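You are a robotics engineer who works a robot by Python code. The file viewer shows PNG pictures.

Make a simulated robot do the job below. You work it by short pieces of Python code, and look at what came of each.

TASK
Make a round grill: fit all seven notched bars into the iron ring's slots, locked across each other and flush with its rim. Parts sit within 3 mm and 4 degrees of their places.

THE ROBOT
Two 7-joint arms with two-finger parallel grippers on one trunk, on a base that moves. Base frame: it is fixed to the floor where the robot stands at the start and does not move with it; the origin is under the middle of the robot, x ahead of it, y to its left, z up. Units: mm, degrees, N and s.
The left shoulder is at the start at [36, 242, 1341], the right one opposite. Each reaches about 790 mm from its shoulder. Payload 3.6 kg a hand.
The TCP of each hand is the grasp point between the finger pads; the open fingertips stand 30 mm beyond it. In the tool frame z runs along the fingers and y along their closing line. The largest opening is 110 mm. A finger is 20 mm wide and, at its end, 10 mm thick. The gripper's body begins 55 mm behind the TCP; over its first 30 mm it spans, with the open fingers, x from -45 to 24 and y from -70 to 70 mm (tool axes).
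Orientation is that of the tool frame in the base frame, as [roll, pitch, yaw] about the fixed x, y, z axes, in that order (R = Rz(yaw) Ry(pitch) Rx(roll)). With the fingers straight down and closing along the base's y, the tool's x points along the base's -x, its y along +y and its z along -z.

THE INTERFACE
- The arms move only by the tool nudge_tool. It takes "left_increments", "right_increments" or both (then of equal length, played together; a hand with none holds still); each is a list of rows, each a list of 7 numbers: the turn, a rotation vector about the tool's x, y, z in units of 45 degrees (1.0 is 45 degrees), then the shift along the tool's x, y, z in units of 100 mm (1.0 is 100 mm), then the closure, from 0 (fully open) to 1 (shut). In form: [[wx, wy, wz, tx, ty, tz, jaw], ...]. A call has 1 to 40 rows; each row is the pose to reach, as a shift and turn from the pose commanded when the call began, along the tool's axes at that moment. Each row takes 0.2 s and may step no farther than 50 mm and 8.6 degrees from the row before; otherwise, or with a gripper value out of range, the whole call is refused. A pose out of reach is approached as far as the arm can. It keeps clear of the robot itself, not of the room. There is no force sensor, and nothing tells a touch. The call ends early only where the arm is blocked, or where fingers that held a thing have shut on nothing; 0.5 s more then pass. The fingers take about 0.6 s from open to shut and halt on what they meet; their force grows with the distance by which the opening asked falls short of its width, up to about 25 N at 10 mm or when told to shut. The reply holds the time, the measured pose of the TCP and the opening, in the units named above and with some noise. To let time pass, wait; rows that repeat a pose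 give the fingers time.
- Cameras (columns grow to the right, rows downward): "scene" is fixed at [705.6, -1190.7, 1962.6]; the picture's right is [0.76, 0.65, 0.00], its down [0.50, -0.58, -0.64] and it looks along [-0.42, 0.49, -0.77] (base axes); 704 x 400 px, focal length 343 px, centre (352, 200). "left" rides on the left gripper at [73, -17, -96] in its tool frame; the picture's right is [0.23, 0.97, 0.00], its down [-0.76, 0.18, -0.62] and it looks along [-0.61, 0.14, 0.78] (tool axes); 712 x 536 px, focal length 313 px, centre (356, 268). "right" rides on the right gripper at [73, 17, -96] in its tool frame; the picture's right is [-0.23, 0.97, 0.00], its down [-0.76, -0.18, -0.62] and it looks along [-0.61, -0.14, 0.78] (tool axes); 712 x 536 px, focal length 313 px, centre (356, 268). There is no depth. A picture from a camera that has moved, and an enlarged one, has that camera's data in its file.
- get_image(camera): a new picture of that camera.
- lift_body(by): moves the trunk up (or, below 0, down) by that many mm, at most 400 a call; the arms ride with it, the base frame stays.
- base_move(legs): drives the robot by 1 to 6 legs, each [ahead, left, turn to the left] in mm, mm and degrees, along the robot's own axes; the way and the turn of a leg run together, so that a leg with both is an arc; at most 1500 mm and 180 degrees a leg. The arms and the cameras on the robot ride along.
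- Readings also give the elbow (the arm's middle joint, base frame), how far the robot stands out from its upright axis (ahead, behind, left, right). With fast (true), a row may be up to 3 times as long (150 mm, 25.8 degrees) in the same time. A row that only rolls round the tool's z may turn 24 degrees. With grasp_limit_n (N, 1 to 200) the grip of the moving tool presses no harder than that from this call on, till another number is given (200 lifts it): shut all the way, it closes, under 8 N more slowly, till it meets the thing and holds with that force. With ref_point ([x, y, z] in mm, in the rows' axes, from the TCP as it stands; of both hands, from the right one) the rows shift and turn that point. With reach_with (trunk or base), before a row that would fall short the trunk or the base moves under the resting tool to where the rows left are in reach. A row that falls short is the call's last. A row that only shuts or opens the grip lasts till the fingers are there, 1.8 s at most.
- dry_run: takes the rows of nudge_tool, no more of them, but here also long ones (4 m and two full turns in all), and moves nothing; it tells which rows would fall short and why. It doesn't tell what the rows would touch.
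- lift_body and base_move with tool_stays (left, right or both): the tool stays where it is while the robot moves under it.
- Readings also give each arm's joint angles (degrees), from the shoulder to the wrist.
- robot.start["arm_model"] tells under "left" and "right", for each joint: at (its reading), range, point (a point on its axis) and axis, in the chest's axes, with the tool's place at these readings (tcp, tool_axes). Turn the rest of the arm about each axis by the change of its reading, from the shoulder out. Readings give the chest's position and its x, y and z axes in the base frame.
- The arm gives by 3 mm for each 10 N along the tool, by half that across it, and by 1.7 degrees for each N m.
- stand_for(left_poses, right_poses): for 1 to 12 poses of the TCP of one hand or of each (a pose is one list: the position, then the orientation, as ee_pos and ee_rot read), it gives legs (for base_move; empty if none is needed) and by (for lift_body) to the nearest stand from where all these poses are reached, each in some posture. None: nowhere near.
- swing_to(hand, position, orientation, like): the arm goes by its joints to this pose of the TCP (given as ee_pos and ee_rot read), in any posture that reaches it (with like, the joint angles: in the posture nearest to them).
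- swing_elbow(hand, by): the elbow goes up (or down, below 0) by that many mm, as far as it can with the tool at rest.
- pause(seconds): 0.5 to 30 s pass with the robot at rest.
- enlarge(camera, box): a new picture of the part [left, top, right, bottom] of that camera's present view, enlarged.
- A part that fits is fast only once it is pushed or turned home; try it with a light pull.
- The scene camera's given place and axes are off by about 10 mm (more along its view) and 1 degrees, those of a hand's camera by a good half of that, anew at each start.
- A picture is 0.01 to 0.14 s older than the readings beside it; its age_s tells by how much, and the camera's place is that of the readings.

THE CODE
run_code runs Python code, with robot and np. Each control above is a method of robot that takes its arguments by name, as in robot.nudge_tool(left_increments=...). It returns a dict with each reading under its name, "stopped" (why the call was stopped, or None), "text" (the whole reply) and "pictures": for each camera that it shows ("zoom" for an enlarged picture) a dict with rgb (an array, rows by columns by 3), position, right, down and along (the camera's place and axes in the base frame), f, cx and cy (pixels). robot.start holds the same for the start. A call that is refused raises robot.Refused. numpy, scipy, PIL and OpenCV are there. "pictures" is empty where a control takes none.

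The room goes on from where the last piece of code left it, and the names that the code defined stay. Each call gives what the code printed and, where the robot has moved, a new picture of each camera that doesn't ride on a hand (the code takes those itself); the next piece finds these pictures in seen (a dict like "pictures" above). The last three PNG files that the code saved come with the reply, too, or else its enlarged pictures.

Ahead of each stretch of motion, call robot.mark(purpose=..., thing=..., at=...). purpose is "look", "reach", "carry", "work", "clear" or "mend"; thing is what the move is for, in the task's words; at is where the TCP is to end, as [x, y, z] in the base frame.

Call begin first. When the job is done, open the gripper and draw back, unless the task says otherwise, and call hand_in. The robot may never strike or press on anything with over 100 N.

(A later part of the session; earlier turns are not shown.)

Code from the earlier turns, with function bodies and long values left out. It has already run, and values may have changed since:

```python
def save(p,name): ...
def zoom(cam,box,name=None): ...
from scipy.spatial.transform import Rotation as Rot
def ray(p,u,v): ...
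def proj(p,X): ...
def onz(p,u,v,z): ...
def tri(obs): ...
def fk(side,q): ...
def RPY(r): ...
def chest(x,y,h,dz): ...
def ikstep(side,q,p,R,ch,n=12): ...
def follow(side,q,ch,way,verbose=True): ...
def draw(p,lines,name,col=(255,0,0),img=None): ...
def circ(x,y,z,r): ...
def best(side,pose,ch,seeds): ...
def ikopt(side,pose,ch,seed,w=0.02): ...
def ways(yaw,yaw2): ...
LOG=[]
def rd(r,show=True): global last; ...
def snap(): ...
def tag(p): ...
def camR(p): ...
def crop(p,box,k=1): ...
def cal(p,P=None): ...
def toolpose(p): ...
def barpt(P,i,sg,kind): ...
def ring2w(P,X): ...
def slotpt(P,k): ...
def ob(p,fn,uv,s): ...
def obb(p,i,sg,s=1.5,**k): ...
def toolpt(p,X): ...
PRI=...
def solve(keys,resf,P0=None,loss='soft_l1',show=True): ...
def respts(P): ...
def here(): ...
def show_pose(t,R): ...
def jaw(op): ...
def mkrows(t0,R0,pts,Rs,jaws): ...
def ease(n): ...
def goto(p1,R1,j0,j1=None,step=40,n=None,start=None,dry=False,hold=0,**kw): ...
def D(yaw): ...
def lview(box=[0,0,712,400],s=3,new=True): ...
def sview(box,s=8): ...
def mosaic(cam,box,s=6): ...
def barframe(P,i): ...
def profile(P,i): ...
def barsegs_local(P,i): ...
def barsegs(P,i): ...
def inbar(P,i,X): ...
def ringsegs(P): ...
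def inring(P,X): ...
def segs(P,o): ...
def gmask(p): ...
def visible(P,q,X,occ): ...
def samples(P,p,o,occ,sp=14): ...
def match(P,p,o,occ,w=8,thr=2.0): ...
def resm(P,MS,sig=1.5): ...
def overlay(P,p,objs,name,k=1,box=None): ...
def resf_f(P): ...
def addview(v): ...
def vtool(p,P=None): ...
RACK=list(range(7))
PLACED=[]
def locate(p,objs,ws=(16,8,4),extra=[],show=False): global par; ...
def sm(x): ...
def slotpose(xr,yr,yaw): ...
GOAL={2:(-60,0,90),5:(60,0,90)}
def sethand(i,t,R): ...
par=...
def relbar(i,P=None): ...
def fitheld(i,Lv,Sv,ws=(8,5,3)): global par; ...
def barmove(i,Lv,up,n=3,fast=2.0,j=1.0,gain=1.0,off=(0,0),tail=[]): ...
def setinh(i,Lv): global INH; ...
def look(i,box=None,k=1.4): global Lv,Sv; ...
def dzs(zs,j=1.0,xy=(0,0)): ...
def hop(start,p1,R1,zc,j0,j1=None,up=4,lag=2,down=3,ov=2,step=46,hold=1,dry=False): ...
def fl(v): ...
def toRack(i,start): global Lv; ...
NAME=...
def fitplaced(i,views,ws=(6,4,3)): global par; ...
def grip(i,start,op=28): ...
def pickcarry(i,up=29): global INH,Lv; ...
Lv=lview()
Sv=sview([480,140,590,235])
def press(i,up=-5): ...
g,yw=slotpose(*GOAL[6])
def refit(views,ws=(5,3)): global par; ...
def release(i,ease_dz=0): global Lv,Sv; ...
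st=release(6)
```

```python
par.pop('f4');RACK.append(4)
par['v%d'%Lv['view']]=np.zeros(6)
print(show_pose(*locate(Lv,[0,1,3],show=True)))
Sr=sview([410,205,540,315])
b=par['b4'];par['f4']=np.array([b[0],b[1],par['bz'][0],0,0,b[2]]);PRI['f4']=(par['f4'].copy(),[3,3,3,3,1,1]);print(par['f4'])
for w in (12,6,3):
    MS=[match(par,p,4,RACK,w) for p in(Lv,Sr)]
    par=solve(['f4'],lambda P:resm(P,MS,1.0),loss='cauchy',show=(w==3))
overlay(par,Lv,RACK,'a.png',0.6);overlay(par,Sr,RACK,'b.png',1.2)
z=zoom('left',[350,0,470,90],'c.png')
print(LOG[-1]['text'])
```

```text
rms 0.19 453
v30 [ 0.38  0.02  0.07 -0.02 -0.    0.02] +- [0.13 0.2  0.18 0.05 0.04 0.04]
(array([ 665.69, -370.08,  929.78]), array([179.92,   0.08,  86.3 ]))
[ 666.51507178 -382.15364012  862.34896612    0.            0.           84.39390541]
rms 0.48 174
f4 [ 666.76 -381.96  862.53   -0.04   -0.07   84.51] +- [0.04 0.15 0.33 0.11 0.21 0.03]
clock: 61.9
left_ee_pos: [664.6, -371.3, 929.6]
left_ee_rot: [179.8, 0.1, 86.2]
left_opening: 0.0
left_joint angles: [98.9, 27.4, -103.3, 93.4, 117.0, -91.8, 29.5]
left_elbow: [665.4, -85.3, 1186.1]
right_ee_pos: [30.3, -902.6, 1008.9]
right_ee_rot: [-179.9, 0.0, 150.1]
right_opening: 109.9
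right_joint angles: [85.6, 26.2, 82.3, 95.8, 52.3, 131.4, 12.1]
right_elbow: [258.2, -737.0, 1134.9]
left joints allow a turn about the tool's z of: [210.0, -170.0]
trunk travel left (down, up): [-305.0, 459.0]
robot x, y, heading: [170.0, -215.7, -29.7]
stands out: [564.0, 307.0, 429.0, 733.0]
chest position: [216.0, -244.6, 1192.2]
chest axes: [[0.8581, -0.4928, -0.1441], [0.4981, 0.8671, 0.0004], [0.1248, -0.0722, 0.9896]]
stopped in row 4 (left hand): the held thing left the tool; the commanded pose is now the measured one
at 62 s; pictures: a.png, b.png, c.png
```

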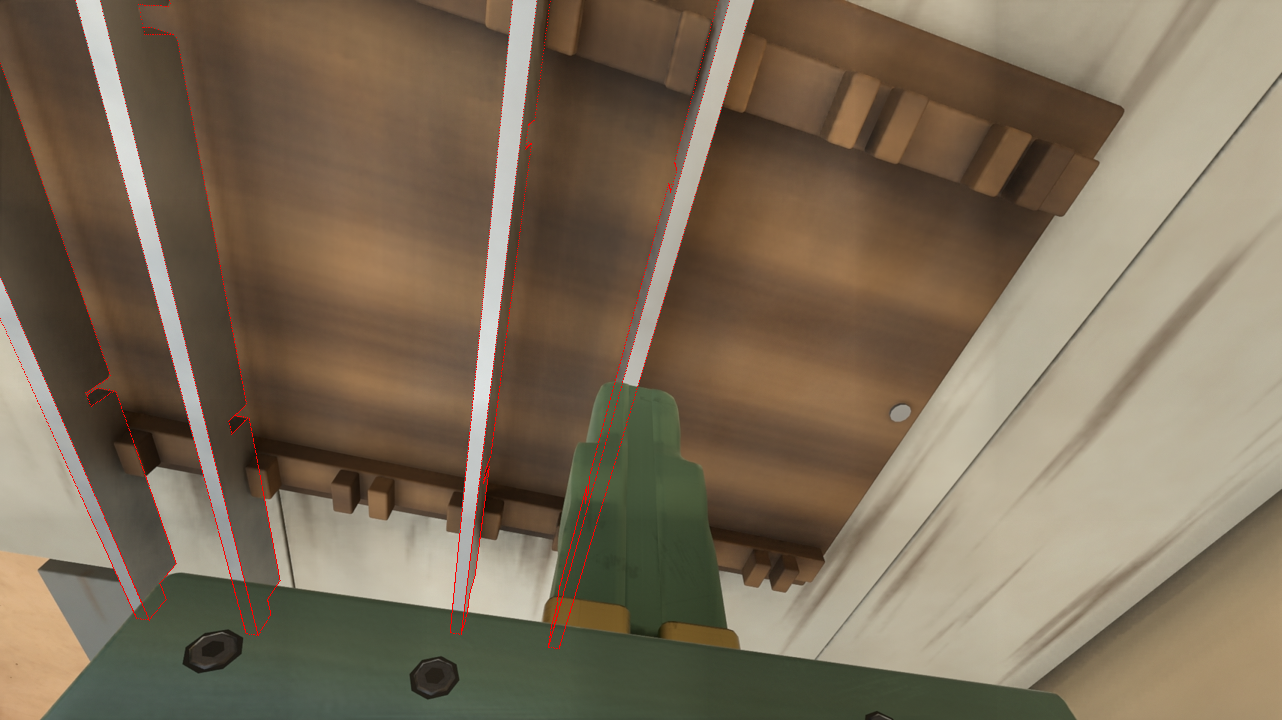

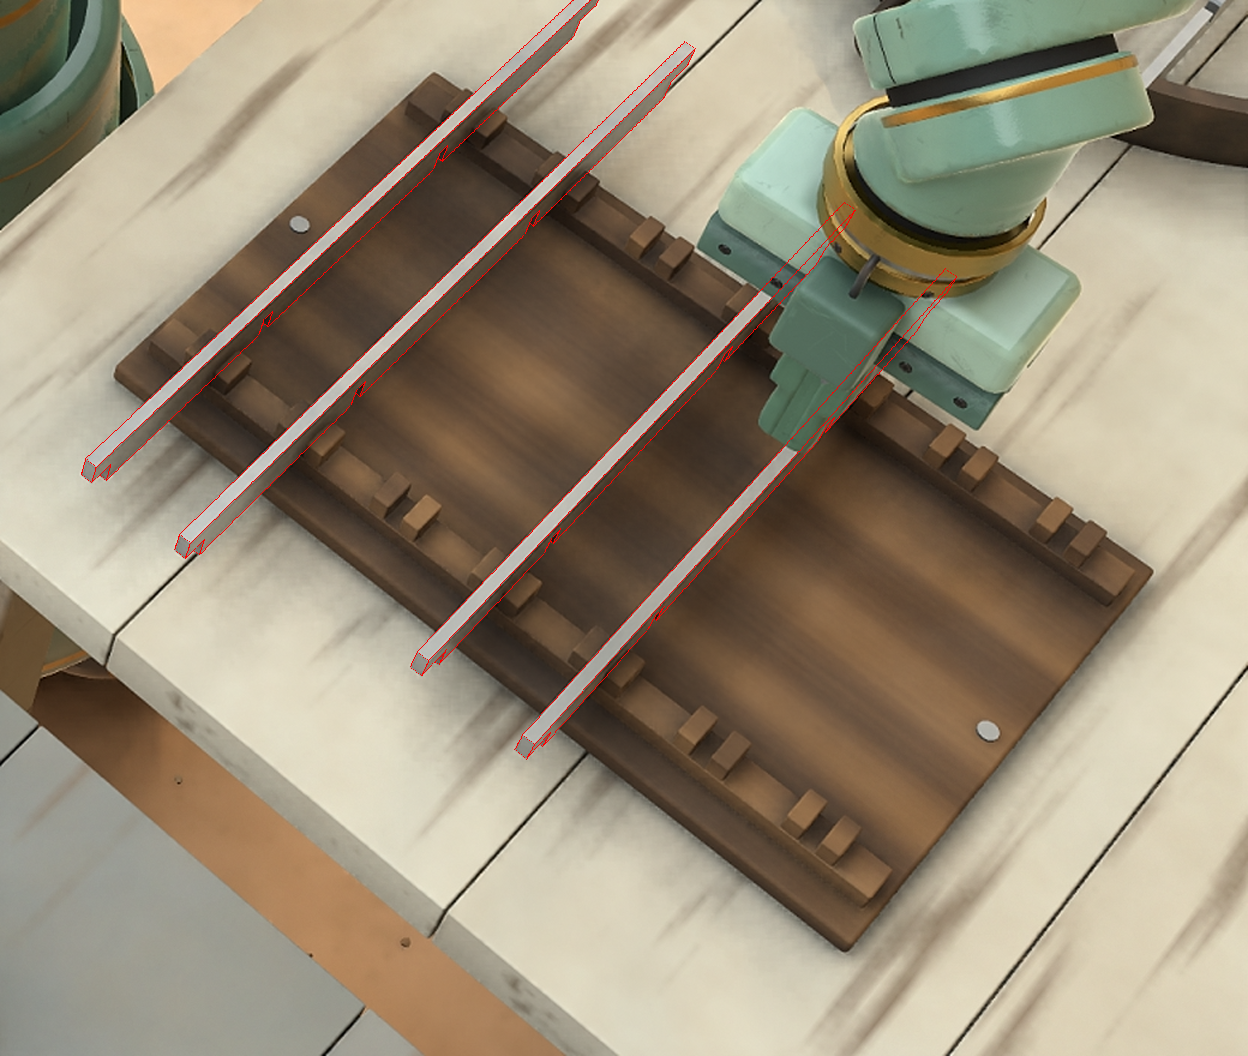

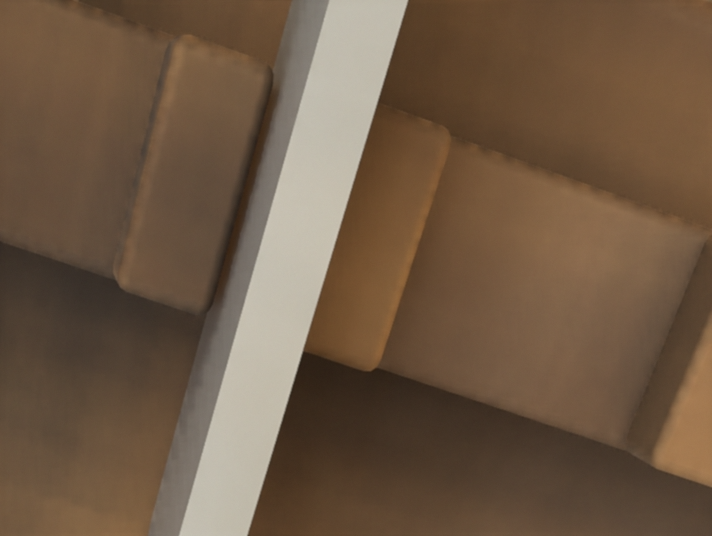

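```python
f=par.pop('f4');par['b4'][:3]=[f[0],f[1],f[5]]
b=par['b4'];robot.mark(purpose='mend',thing='short cross bar, gripped anew',at=fl([b[0],b[1],par['bz'][0]+8]))
t0,R0=vtool(Lv);p1=np.array([b[0],b[1],par['bz'][0]+8]);R1=D(84.42);rv=Rot.from_matrix(R1@R0.T).as_rotvec()
sx=[.25,.7,1,1,1,1,1,1,1,1];sz=[.03,.12,.28,.5,.75,.93,1,1,1,1];js=[jaw(28)]*5+[jaw(24),jaw(20),jaw(16),1,1]
rd(robot.nudge_tool(left_increments=mkrows(t0,R0,[t0+(p1-t0)*[a,a,c] for a,c in zip(sx,sz)],[Rot.from_rotvec(rv*a).as_matrix()@R0 for a in sx],js)))
Lv=lview();tg,Rg=locate(Lv,RACK);tb,Rb=barframe(par,4);INH=(Rg.T@(tb-tg),Rg.T@Rb);print('in hand',*show_pose(*INH))
g,yw=slotpose(*GOAL[4]);robot.mark(purpose='carry',thing=NAME[4],at=fl(g+[0,0,10]))
dzs([2,7,14,18])
Lv=lview();print(show_pose(*locate(Lv,[0,1,3])));sethand(4,*vtool(Lv));Sr=sview([410,205,540,315])
overlay(par,Lv,RACK,'a.png',0.5);overlay(par,Sr,RACK,'b.png',1.0)
```

```text
{'stopped': None, 'clock': 64.5, 'left_ee_pos': [665.1, -381.6, 871.3], 'left_ee_rot': [-180.0, 0.0, 84.4], 'left_opening': 4.7, 'left_joint angles': [91.4, 23.7, -103.6, 86.6, 110.1, -87.3, 24.3], 'left_elbow': [656.8, -104.8, 1144.7], 'robot x, y, heading': [170.0, -215.7, -29.7], 'chest position': [215.9, -244.1, 1192.2]}
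in hand [-0.36 -0.03  7.9 ] [179.72  -0.02   0.08]
{'stopped': None, 'clock': 65.6, 'left_ee_pos': [666.8, -381.3, 887.3], 'left_ee_rot': [-180.0, 0.0, 84.5], 'left_opening': 4.7, 'left_joint angles': [93.4, 24.3, -103.2, 88.0, 112.1, -88.9, 25.4], 'left_elbow': [660.6, -101.2, 1154.2], 'robot x, y, heading': [170.0, -215.7, -29.7], 'chest position': [216.1, -244.2, 1192.2]}
(array([ 667.03, -381.76,  887.81]), array([-179.91,   -0.05,   84.61]))
at 66 s; pictures: scene, a.png, b.png
```

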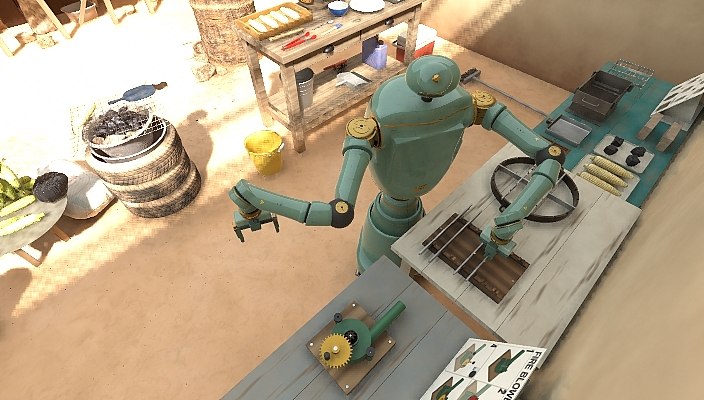

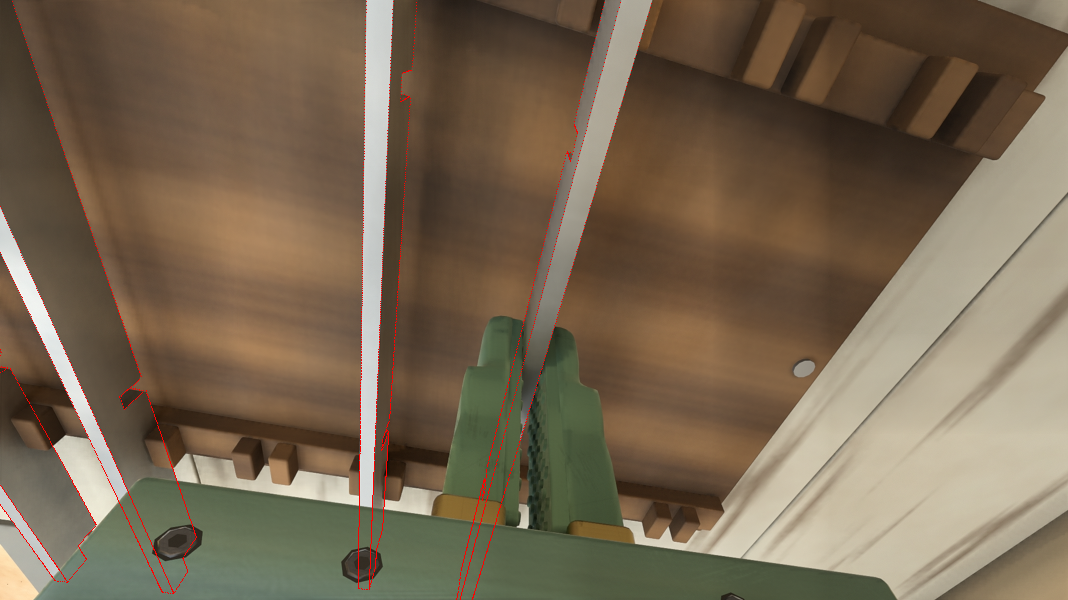

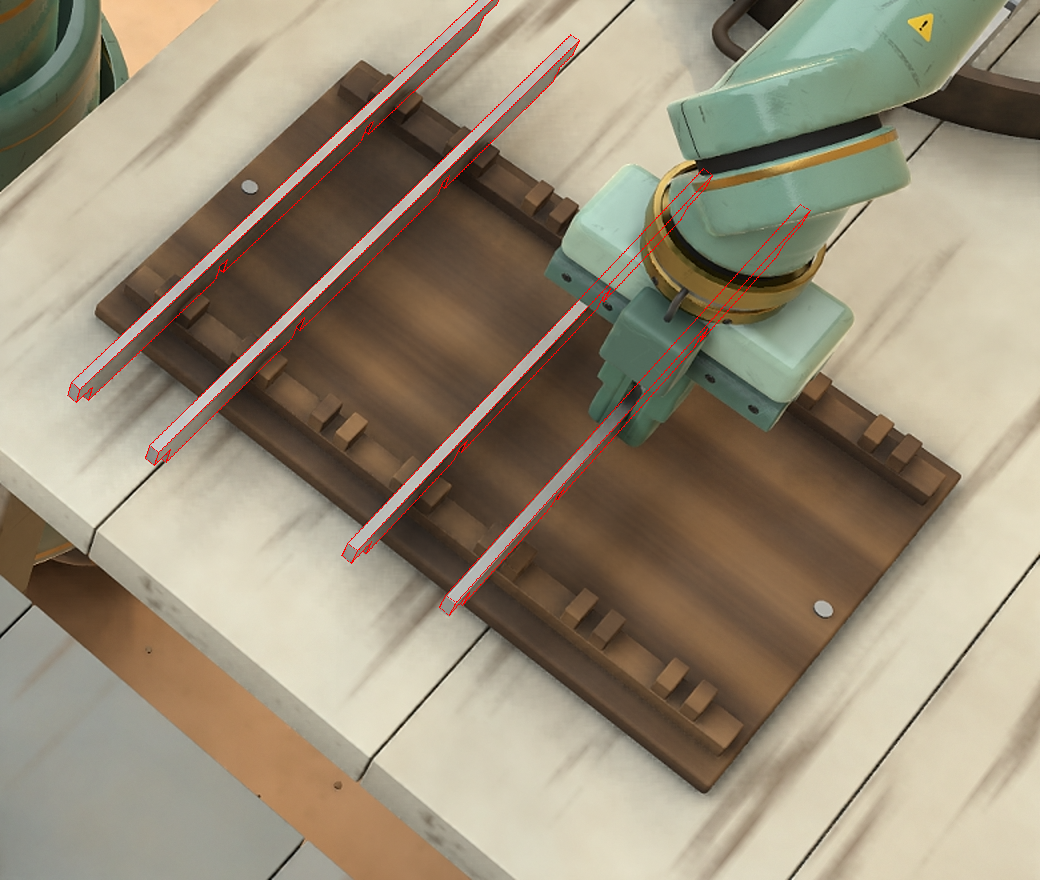

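```python
def carry(i,start,up=28,**kw):
    g,yw=slotpose(*GOAL[i]);R1=RPY([0,0,yw])@INH[1].T;p1=g+[0,0,up]-R1@INH[0]
    robot.mark(purpose='carry',thing=NAME[i],at=fl(g+[0,0,9]))
    hop(start,p1,R1,928,1.0,**kw)
    assert last['stopped'] is None
    RACK.remove(i);look(i,[60,60,830,680],1.5);setinh(i,Lv)
carry(4,vtool(Lv),lag=1)
```

```text
{'stopped': None, 'clock': 70.2, 'left_ee_pos': [666.9, 188.8, 889.9], 'left_ee_rot': [-179.8, 0.0, 174.0], 'left_opening': 4.7, 'left_joint angles': [107.5, 117.2, -114.9, 106.5, 107.7, -89.6, 41.6], 'left_elbow': [397.2, 264.5, 1159.0], 'robot x, y, heading': [170.0, -215.7, -29.7], 'chest position': [216.1, -244.6, 1190.3]}
tool [666.79 188.94 888.9 ] [-179.64    0.03  174.09]
from grip: bar 4 along/side/up [-0.78  0.76 26.77] roll/pitch/yaw [ 0.08  0.05 -0.38] ends [-0.78  1.73 26.9 ] [-0.79 -0.18 26.63]
rms 0.34 157
f4 [667.32 188.94 880.59   0.17   0.14 174.07] +- [0.08 0.07 0.1  0.11 0.07 0.06]
seen:      bar 4 along/side/up [-0.95  0.63 26.36] roll/pitch/yaw [ 0.17  0.14 -0.32] ends [-0.98  1.46 26.72] [-0.98 -0.14 26.01]
at 70 s; pictures: scene, a.png, b.png
```

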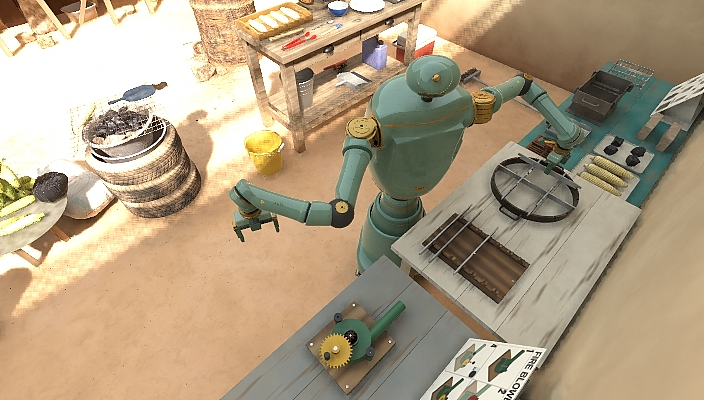

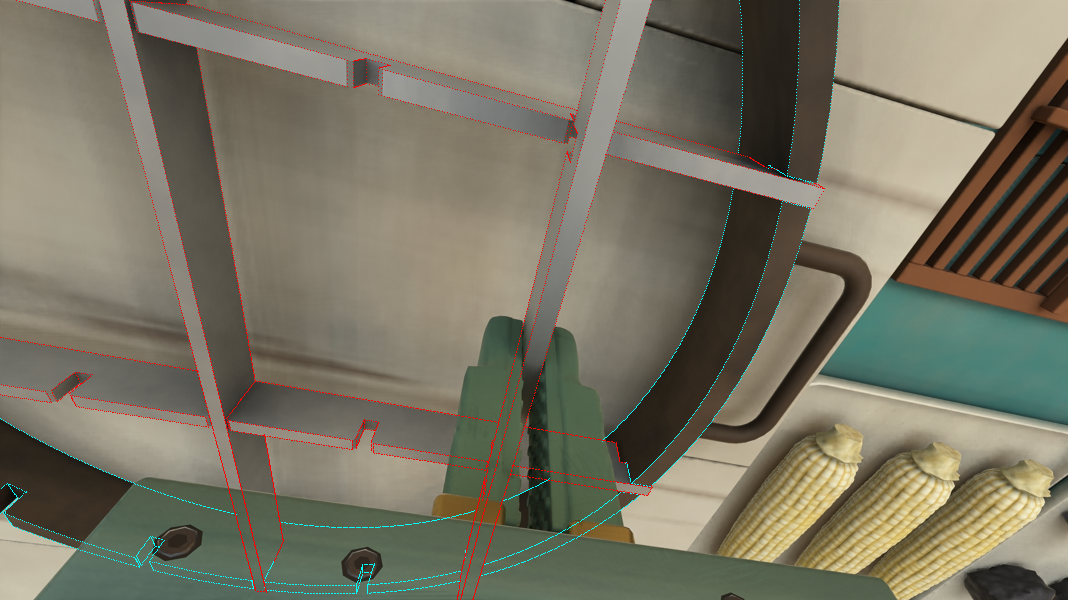

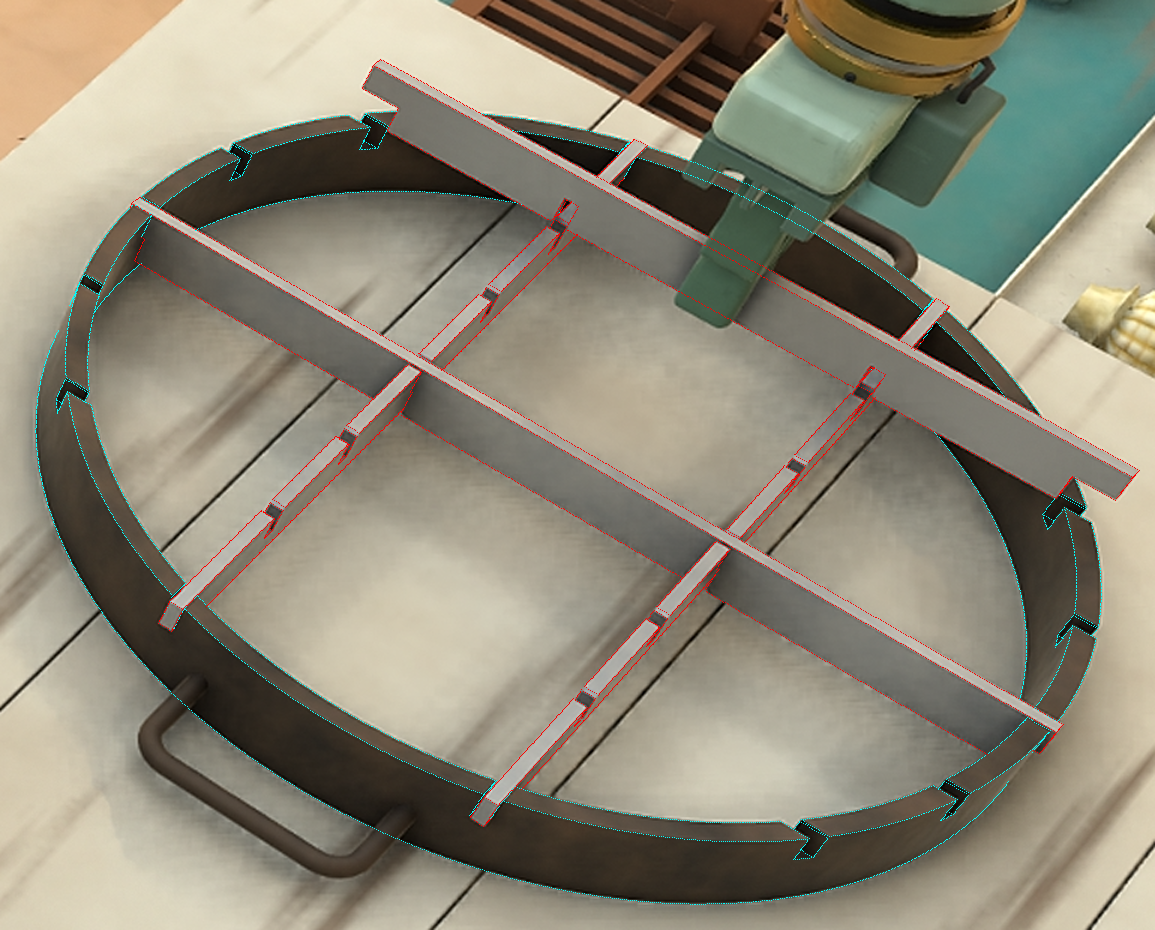

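```python
barmove(4,Lv,14,n=4,fast=4,gain=0.8,off=(-0.15,0),tail=[0])
look(4,[60,60,830,680],1.5)
```

```text
{'stopped': None, 'clock': 71.4, 'left_ee_pos': [666.3, 190.4, 876.2], 'left_ee_rot': [-179.6, 0.0, 174.6], 'left_opening': 4.7, 'left_joint angles': [109.1, 117.1, -118.1, 105.6, 105.9, -87.6, 41.1], 'left_elbow': [396.9, 263.1, 1151.1], 'robot x, y, heading': [170.0, -215.7, -29.7], 'chest position': [216.2, -244.6, 1190.0]}
tool [665.97 189.94 876.  ] [-179.61    0.04  174.58]
from grip: bar 4 along/side/up [-0.04 -0.29 13.47] roll/pitch/yaw [0.2  0.15 0.18] ends [-0.07 -0.69 13.85] [-0.07  0.18 13.09]
rms 0.39 157
f4 [666.54 189.91 867.98   0.17   0.07 174.59] +- [0.08 0.08 0.1  0.11 0.08 0.07]
seen:      bar 4 along/side/up [-0.08 -0.27 13.75] roll/pitch/yaw [0.17 0.07 0.19] ends [-0.09 -0.71 13.93] [-0.1   0.25 13.57]
at 71 s; pictures: scene, a.png, b.png
```

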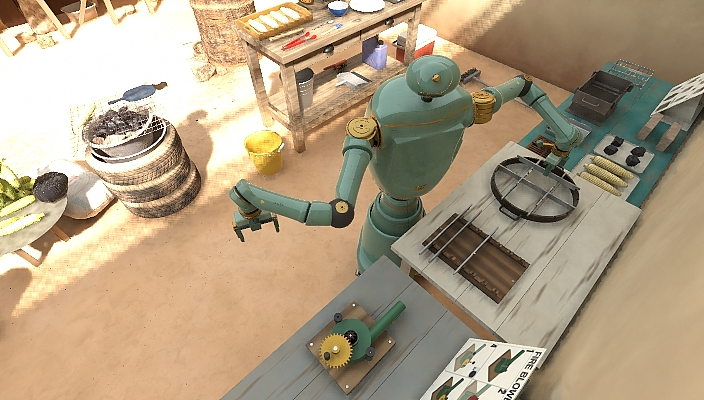

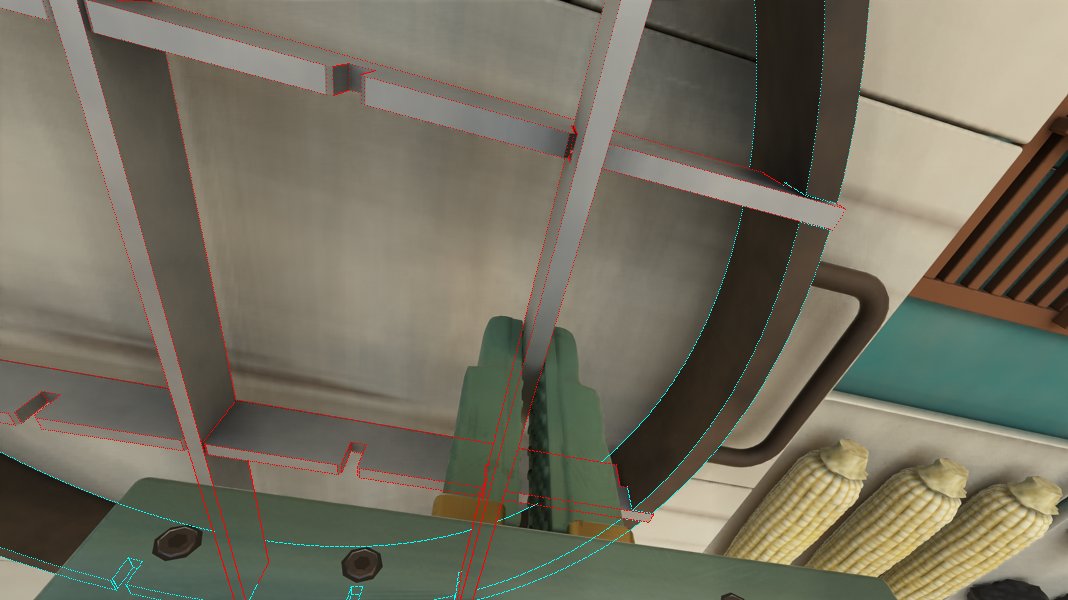

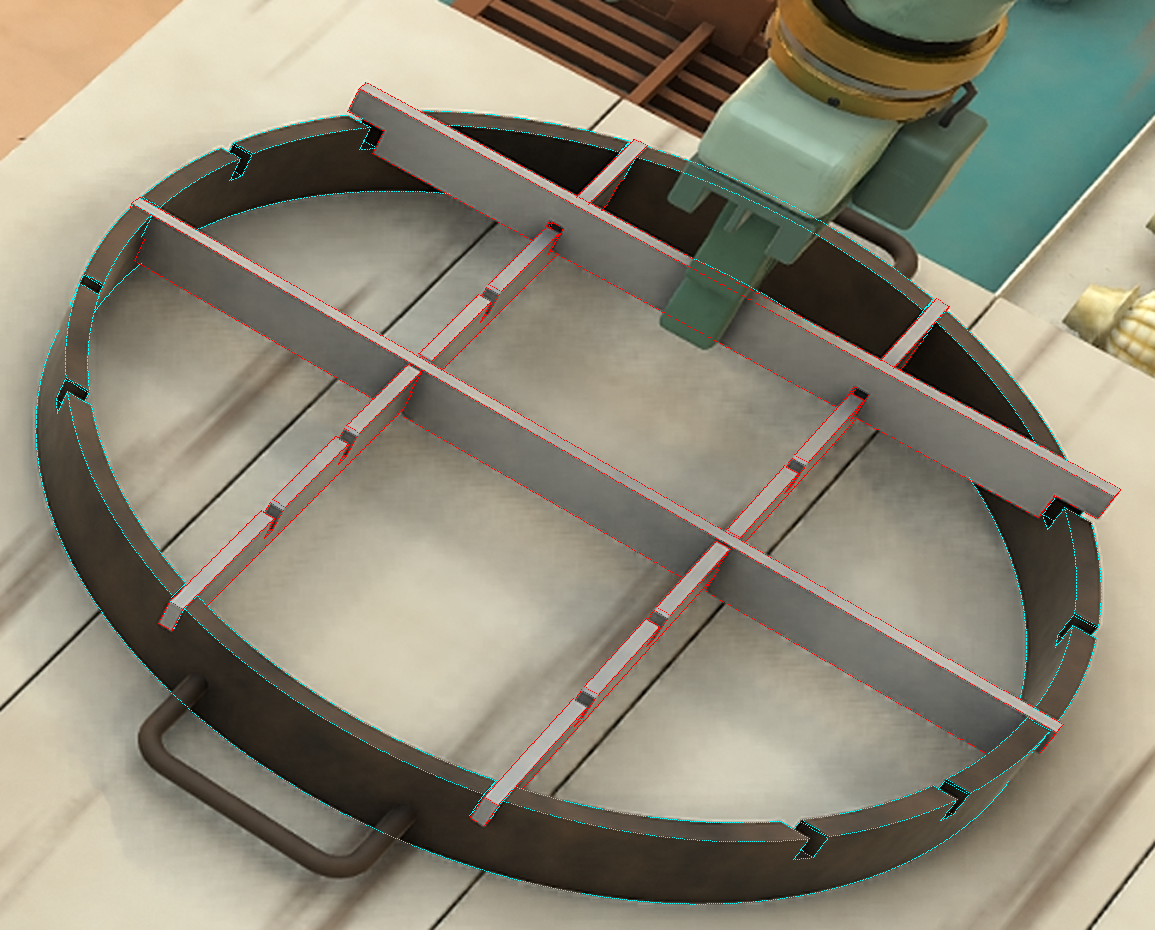

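```python
barmove(4,Lv,13,n=1,gain=0.75,off=(-0.15,0),tail=[-1.5,-4.5,-5.5])
look(4,[60,60,830,680],1.5)
```

```text
{'stopped': None, 'clock': 72.5, 'left_ee_pos': [667.3, 191.0, 871.3], 'left_ee_rot': [-179.6, 0.0, 174.5], 'left_opening': 4.7, 'left_joint angles': [109.3, 116.6, -119.4, 105.0, 105.2, -86.1, 40.5], 'left_elbow': [400.9, 263.0, 1151.1], 'robot x, y, heading': [170.0, -215.7, -29.7], 'chest position': [216.3, -244.6, 1190.0]}
tool [666.52 190.   869.8 ] [-179.63    0.02  174.48]
from grip: bar 4 along/side/up [-0.58 -0.4   7.26] roll/pitch/yaw [0.17 0.13 0.08] ends [-0.6  -0.56  7.58] [-0.6  -0.18  6.95]
rms 0.39 146
f4 [667.14 189.98 861.57   0.17   0.12 174.41] +- [0.11 0.06 0.1  0.1  0.07 0.05]
seen:      bar 4 along/side/up [-0.67 -0.4   7.34] roll/pitch/yaw [0.17 0.12 0.02] ends [-0.69 -0.4   7.63] [-0.69 -0.32  7.05]
at 73 s; pictures: scene, a.png, b.png
```

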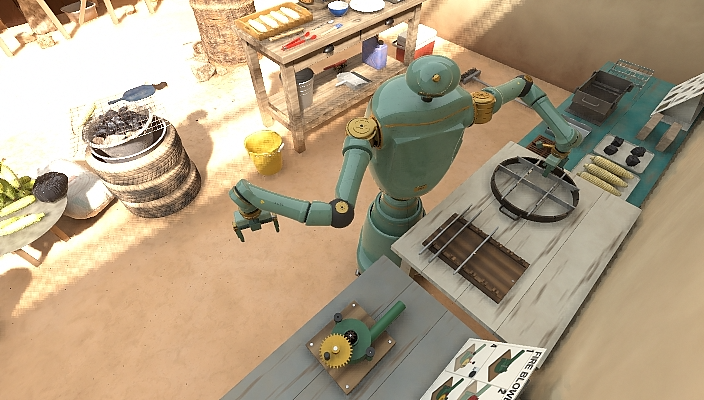

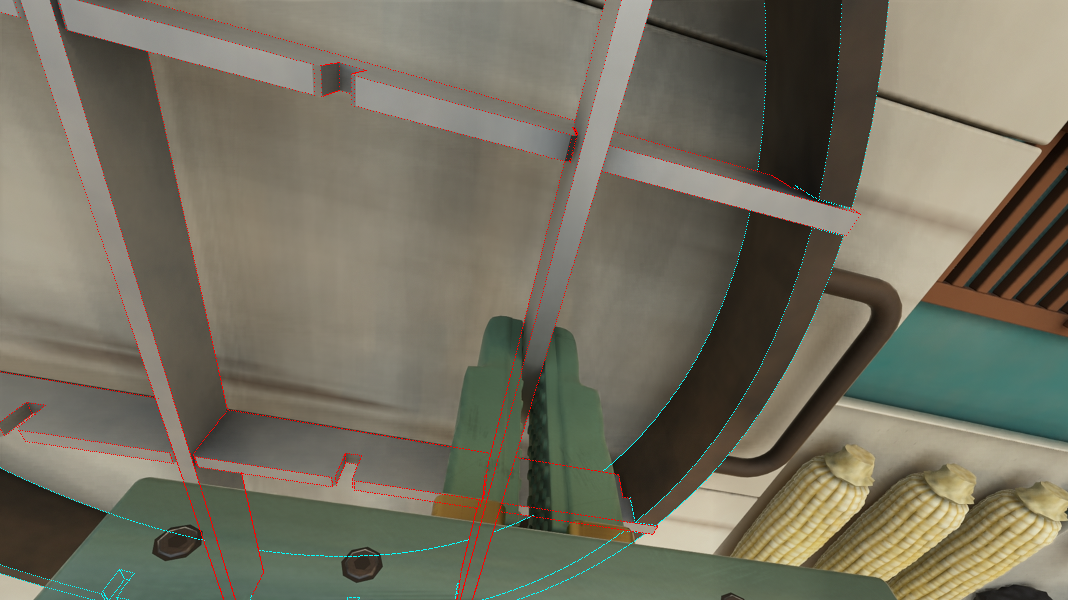

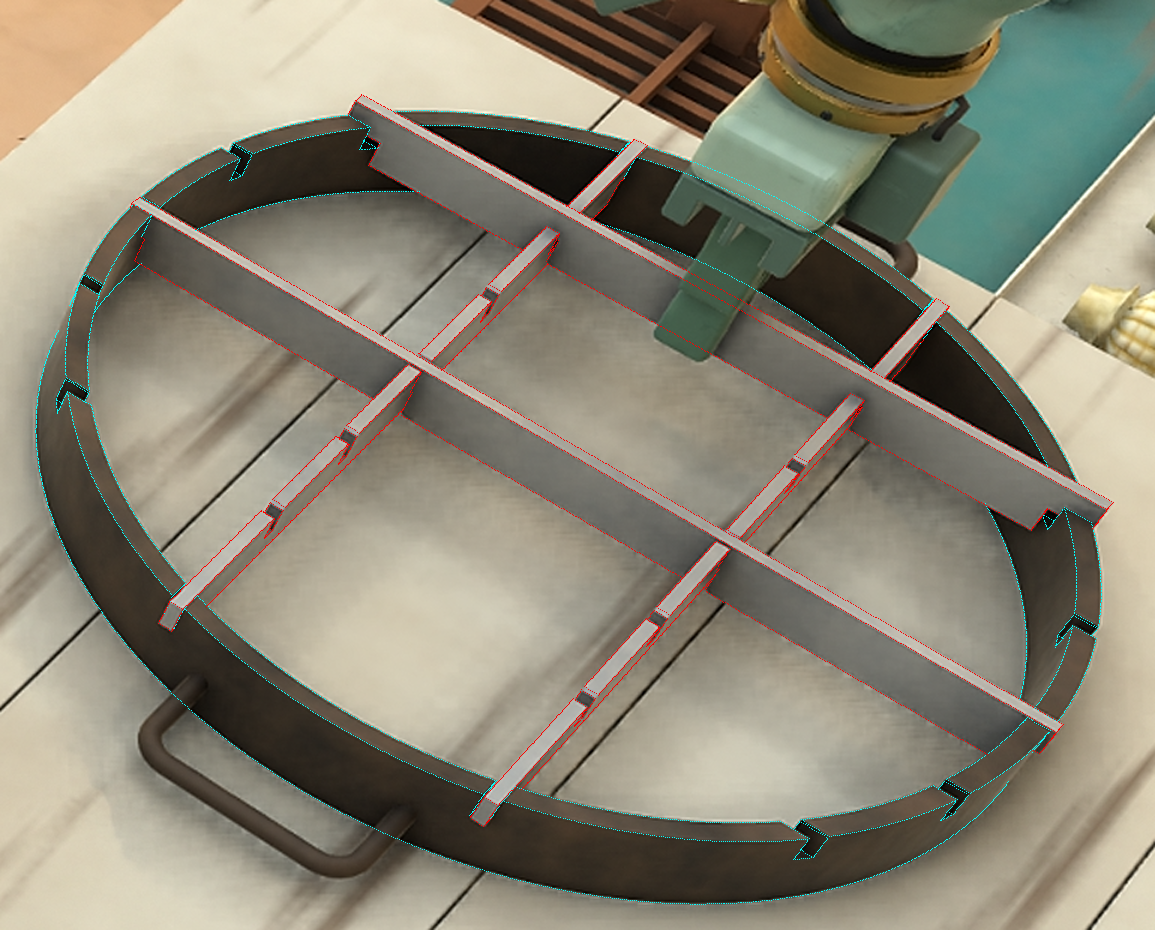

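```python
def endsup(i):
    t,R=barframe(par,i);L=par['b%d'%i][3]/2-4;return np.array([(t+R@[s*L,0,0])[2]-par['ring'][2] for s in(-1,1)])
press(4,-4)
assert np.abs(endsup(4)).max()<1.0
st=release(4,3)
toRack(1,st);overlay(par,Lv,RACK,'a.png',0.5)
```

```text
{'stopped': None, 'clock': 73.4, 'left_ee_pos': [666.3, 189.0, 862.9], 'left_ee_rot': [-179.7, 0.0, 174.5], 'left_opening': 4.7, 'left_joint angles': [109.2, 116.1, -120.9, 104.4, 104.1, -84.1, 40.0], 'left_elbow': [402.7, 263.6, 1153.0], 'robot x, y, heading': [170.0, -215.6, -29.7], 'chest position': [215.8, -244.9, 1190.2]}
tool [666.08 189.82 862.57] [-179.81    0.05  174.49]
from grip: bar 4 along/side/up [-0.17 -0.21  0.04] roll/pitch/yaw [-0.    0.16  0.08] ends [-0.2  -0.42  0.44] [-0.2   0.   -0.36]
rms 0.44 139
f4 [666.67 189.84 854.27   0.04   0.08 174.43] +- [0.11 0.06 0.11 0.11 0.08 0.06]
seen:      bar 4 along/side/up [-0.21 -0.21  0.04] roll/pitch/yaw [0.04 0.08 0.04] ends [-0.23 -0.3   0.23] [-0.23 -0.11 -0.15]
{'stopped': None, 'clock': 74.1, 'left_ee_pos': [666.6, 190.9, 862.4], 'left_ee_rot': [-179.7, 0.0, 174.5], 'left_opening': 27.6, 'left_joint angles': [109.2, 116.0, -120.9, 104.4, 104.1, -84.0, 39.9], 'left_elbow': [402.7, 263.6, 1153.0], 'robot x, y, heading': [170.0, -215.7, -29.7], 'chest position': [216.0, -244.8, 1190.0]}
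bar 4 along/side/up [-0.2  -0.21  0.01] roll/pitch/yaw [-0.15  0.06  0.07] ends [-0.21 -0.42  0.15] [-0.21 -0.06 -0.13]
bar 2 along/side/up [-0.07 -0.29 -0.07] roll/pitch/yaw [-0.03  0.02 -0.  ] ends [-0.07 -0.3  -0.02] [-0.07 -0.3  -0.12]
bar 5 along/side/up [-0.08 -0.36  0.01] roll/pitch/yaw [0.77 0.02 0.02] ends [-0.08 -0.26  0.06] [-0.08 -0.13 -0.03]
bar 6 along/side/up [-0.58  0.11  0.12] roll/pitch/yaw [0.08 0.03 0.14] ends [-0.59 -0.28  0.22] [-0.59  0.55  0.01]
bar 4 along/side/up [-0.23 -0.08  0.11] roll/pitch/yaw [-0.13  0.07  0.05] ends [-0.25 -0.23  0.28] [-0.25  0.   -0.06]
{'stopped': None, 'clock': 78.9, 'left_ee_pos': [528.3, -368.2, 912.1], 'left_ee_rot': [179.8, -0.1, 84.3], 'left_opening': 27.6, 'left_joint angles': [97.7, 20.9, -105.8, 113.7, 109.6, -90.3, 54.7], 'left_elbow': [657.6, -116.8, 1178.5], 'robot x, y, heading': [170.0, -215.7, -29.7], 'chest position': [216.1, -245.1, 1190.2]}
rms 0.27 448
v38 [ 0.58 -0.42 -0.2   0.    0.12  0.09] +- [0.19 0.18 0.1  0.05 0.05 0.04]
tool [ 528.6  -368.76  911.85] [179.94  -0.21  84.33] bar [ 529.15 -368.61   84.39  344.01   11.88]
at 79 s; pictures: scene, b.png, a.png
```

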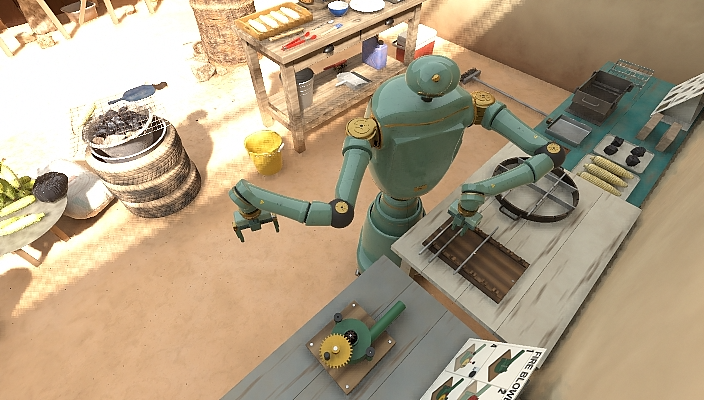

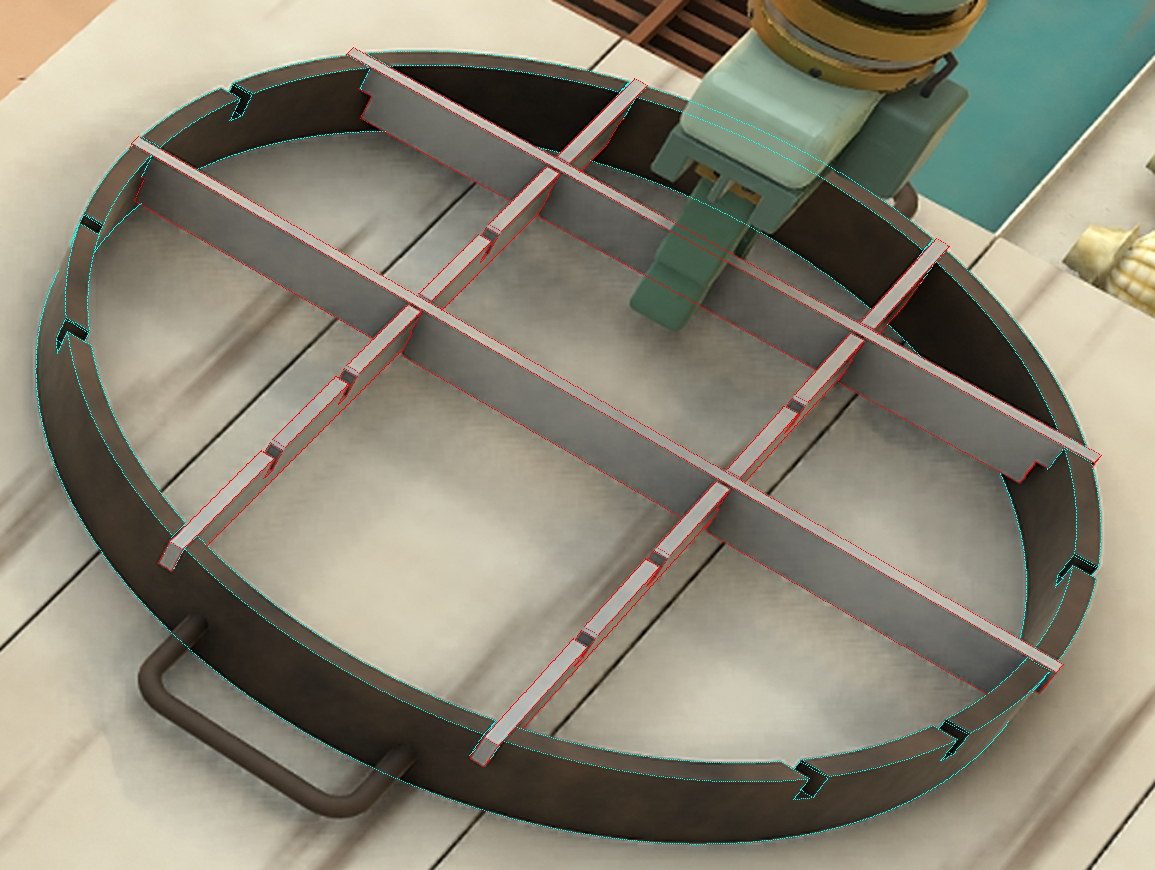

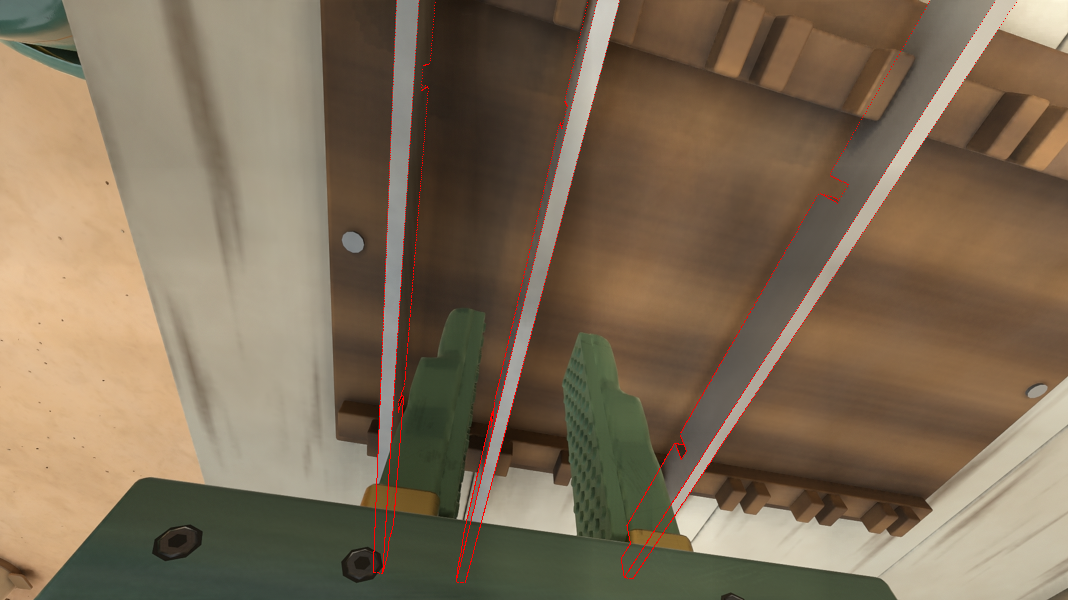

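```python
def grip(i,start,op=28):
    b=par['b%d'%i];t0,R0=start;p1=np.array([b[0],b[1],par['bz'][0]+8.5]);R1=D(b[2]);rv=Rot.from_matrix(R1@R0.T).as_rotvec()
    s=np.r_[ease(4),1,1,1]
    rows=mkrows(t0,R0,[t0+(p1-t0)*np.array([min(1,2*k),min(1,2*k),k]) for k in s],[Rot.from_rotvec(rv*k).as_matrix()@R0 for k in s],[jaw(op)]*2+[jaw(24),jaw(20),jaw(16),1.0,1.0])
    return rd(robot.nudge_tool(left_increments=rows))
def pickcarry(i,up=28.5):
    global Lv,INH
    grip(i,vtool(Lv));Lv=lview();tg,Rg=locate(Lv,RACK);tb,Rb=barframe(par,i);INH=(Rg.T@(tb-tg),Rg.T@Rb)
    print('in hand',*show_pose(*INH))
    assert 3<last['left_opening']<6.5 and last['stopped'] is None
    carry(i,(tg,Rg),up,lag=3,**{})
def carry(i,start,h=28.5,**kw):
    g,yw=slotpose(*GOAL[i]);R1=RPY([0,0,yw])@INH[1].T;p1=g+[0,0,h]-R1@INH[0]
    robot.mark(purpose='carry',thing=NAME[i],at=fl(g+[0,0,9]))
    hop(start,p1,R1,928,1.0,up=6,**kw)
    assert last['stopped'] is None
    RACK.remove(i);look(i,[60,60,830,680],1.5);setinh(i,Lv)
pickcarry(1)
```

```text
{'stopped': None, 'clock': 81.0, 'left_ee_pos': [528.4, -368.4, 870.7], 'left_ee_rot': [-179.6, 0.1, 84.3], 'left_opening': 4.6, 'left_joint angles': [92.0, 20.5, -107.6, 110.7, 103.0, -87.4, 52.7], 'left_elbow': [652.6, -121.6, 1147.8], 'robot x, y, heading': [170.0, -215.6, -29.7], 'chest position': [215.9, -244.9, 1190.3]}
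in hand [0.07 0.25 7.98] [179.14   0.08  -0.04]
{'stopped': None, 'clock': 86.0, 'left_ee_pos': [660.4, 138.3, 891.4], 'left_ee_rot': [-178.9, 0.6, 174.2], 'left_opening': 4.6, 'left_joint angles': [107.5, 115.5, -115.8, 114.7, 105.8, -89.2, 51.7], 'left_elbow': [407.8, 261.4, 1157.9], 'robot x, y, heading': [170.0, -215.7, -29.7], 'chest position': [216.3, -244.7, 1189.9]}
tool [661.01 138.1  891.71] [-178.93    0.59  174.21]
from grip: bar 1 along/side/up [ 0.36 -0.26 29.5 ] roll/pitch/yaw [ 0.21  0.51 -0.14] ends [ 0.26  0.21 30.99] [ 0.25 -0.64 28.01]
rms 0.42 173
f1 [661.08 138.07 884.43   0.83   0.59 174.22] +- [0.07 0.06 0.09 0.11 0.06 0.06]
seen:      bar 1 along/side/up [ 0.29 -0.14 30.21] roll/pitch/yaw [ 0.83  0.59 -0.18] ends [ 0.18  0.55 31.94] [ 0.16 -0.48 28.48]
at 86 s; pictures: scene, a.png, b.png
```

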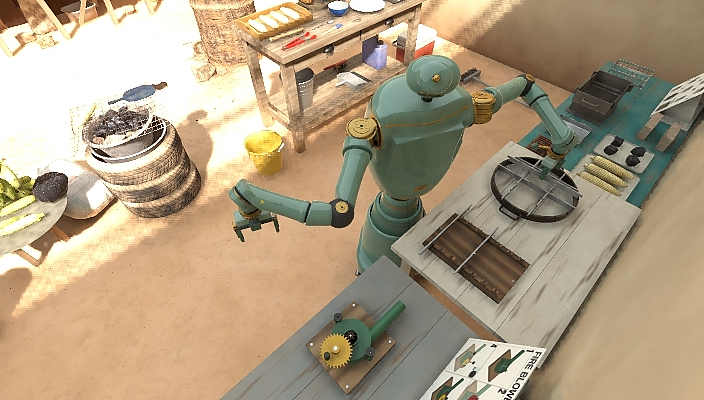

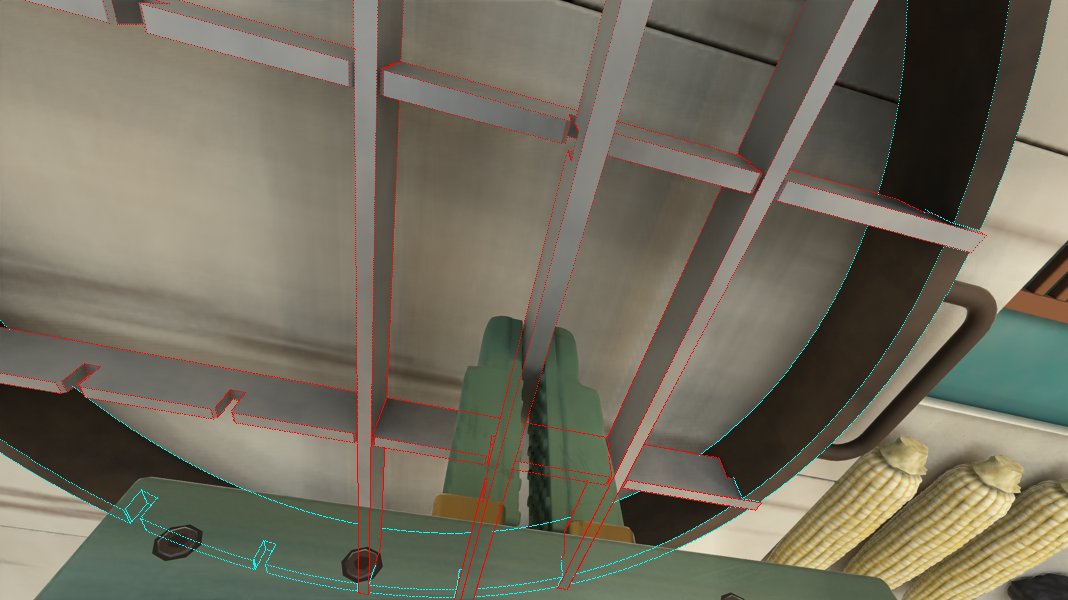

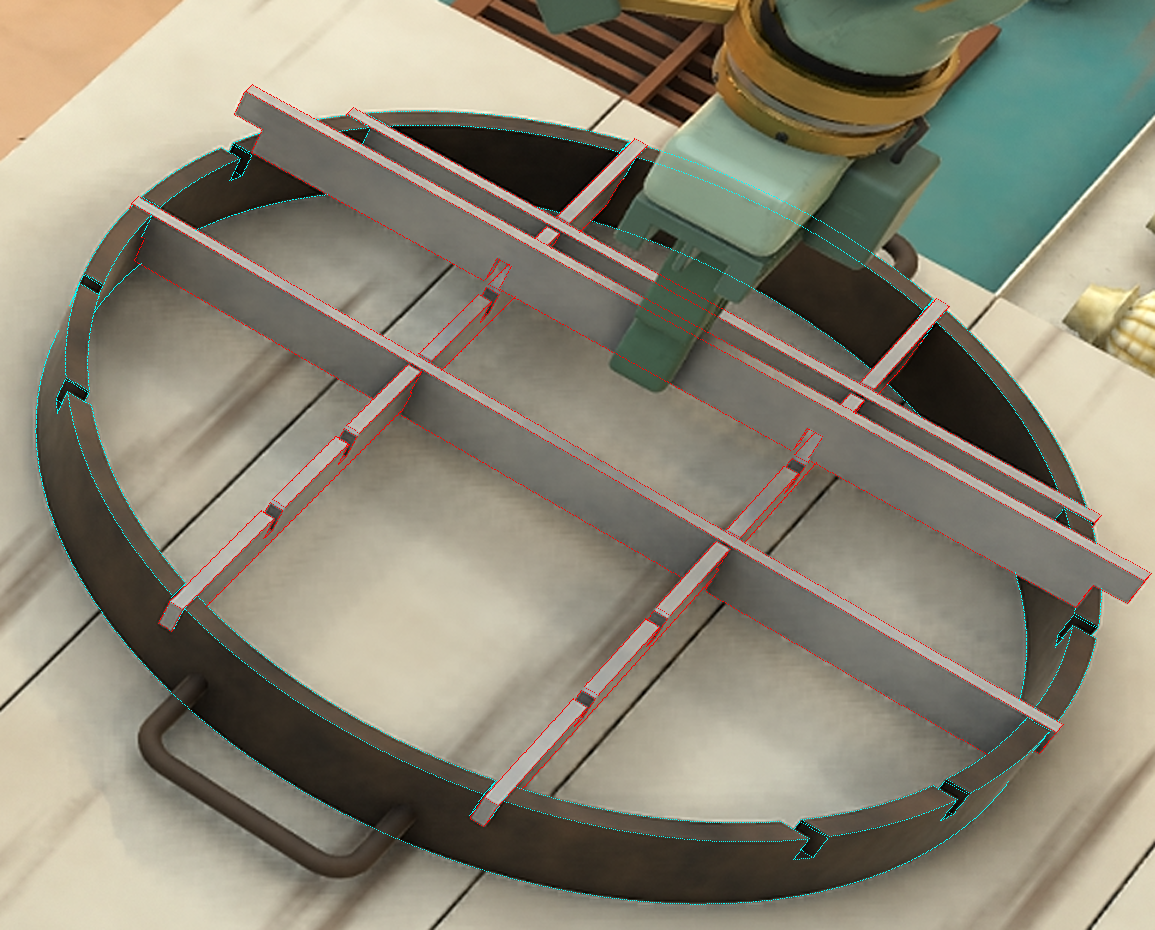

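```python
par['f1'][5]+=0.13   # the wrist's last turn settles a little late
barmove(1,Lv,14.5,n=4,fast=4,gain=0.75,off=(-0.1,0),tail=[0])
look(1,[60,60,850,680],1.5)
```

```text
{'stopped': None, 'clock': 87.1, 'left_ee_pos': [660.4, 138.1, 876.5], 'left_ee_rot': [-179.7, 0.2, 174.2], 'left_opening': 4.6, 'left_joint angles': [108.0, 114.2, -119.2, 113.8, 103.1, -86.6, 51.6], 'left_elbow': [412.8, 259.7, 1156.1], 'robot x, y, heading': [170.0, -215.7, -29.7], 'chest position': [217.4, -244.4, 1190.0]}
tool [661.15 137.63 875.49] [-179.71    0.18  174.21]
from grip: bar 1 along/side/up [ 0.16  0.22 13.98] roll/pitch/yaw [ 0.05  0.18 -0.18] ends [ 0.12  0.76 14.51] [ 0.12 -0.3  13.45]
rms 0.52 176
f1 [661.22 137.64 868.65   0.04   0.19 174.23] +- [0.12 0.07 0.1  0.1  0.07 0.06]
seen:      bar 1 along/side/up [ 0.11  0.28 14.43] roll/pitch/yaw [ 0.04  0.19 -0.17] ends [ 0.07  0.78 14.99] [ 0.07 -0.21 13.86]
at 87 s; pictures: scene, a.png, b.png
```

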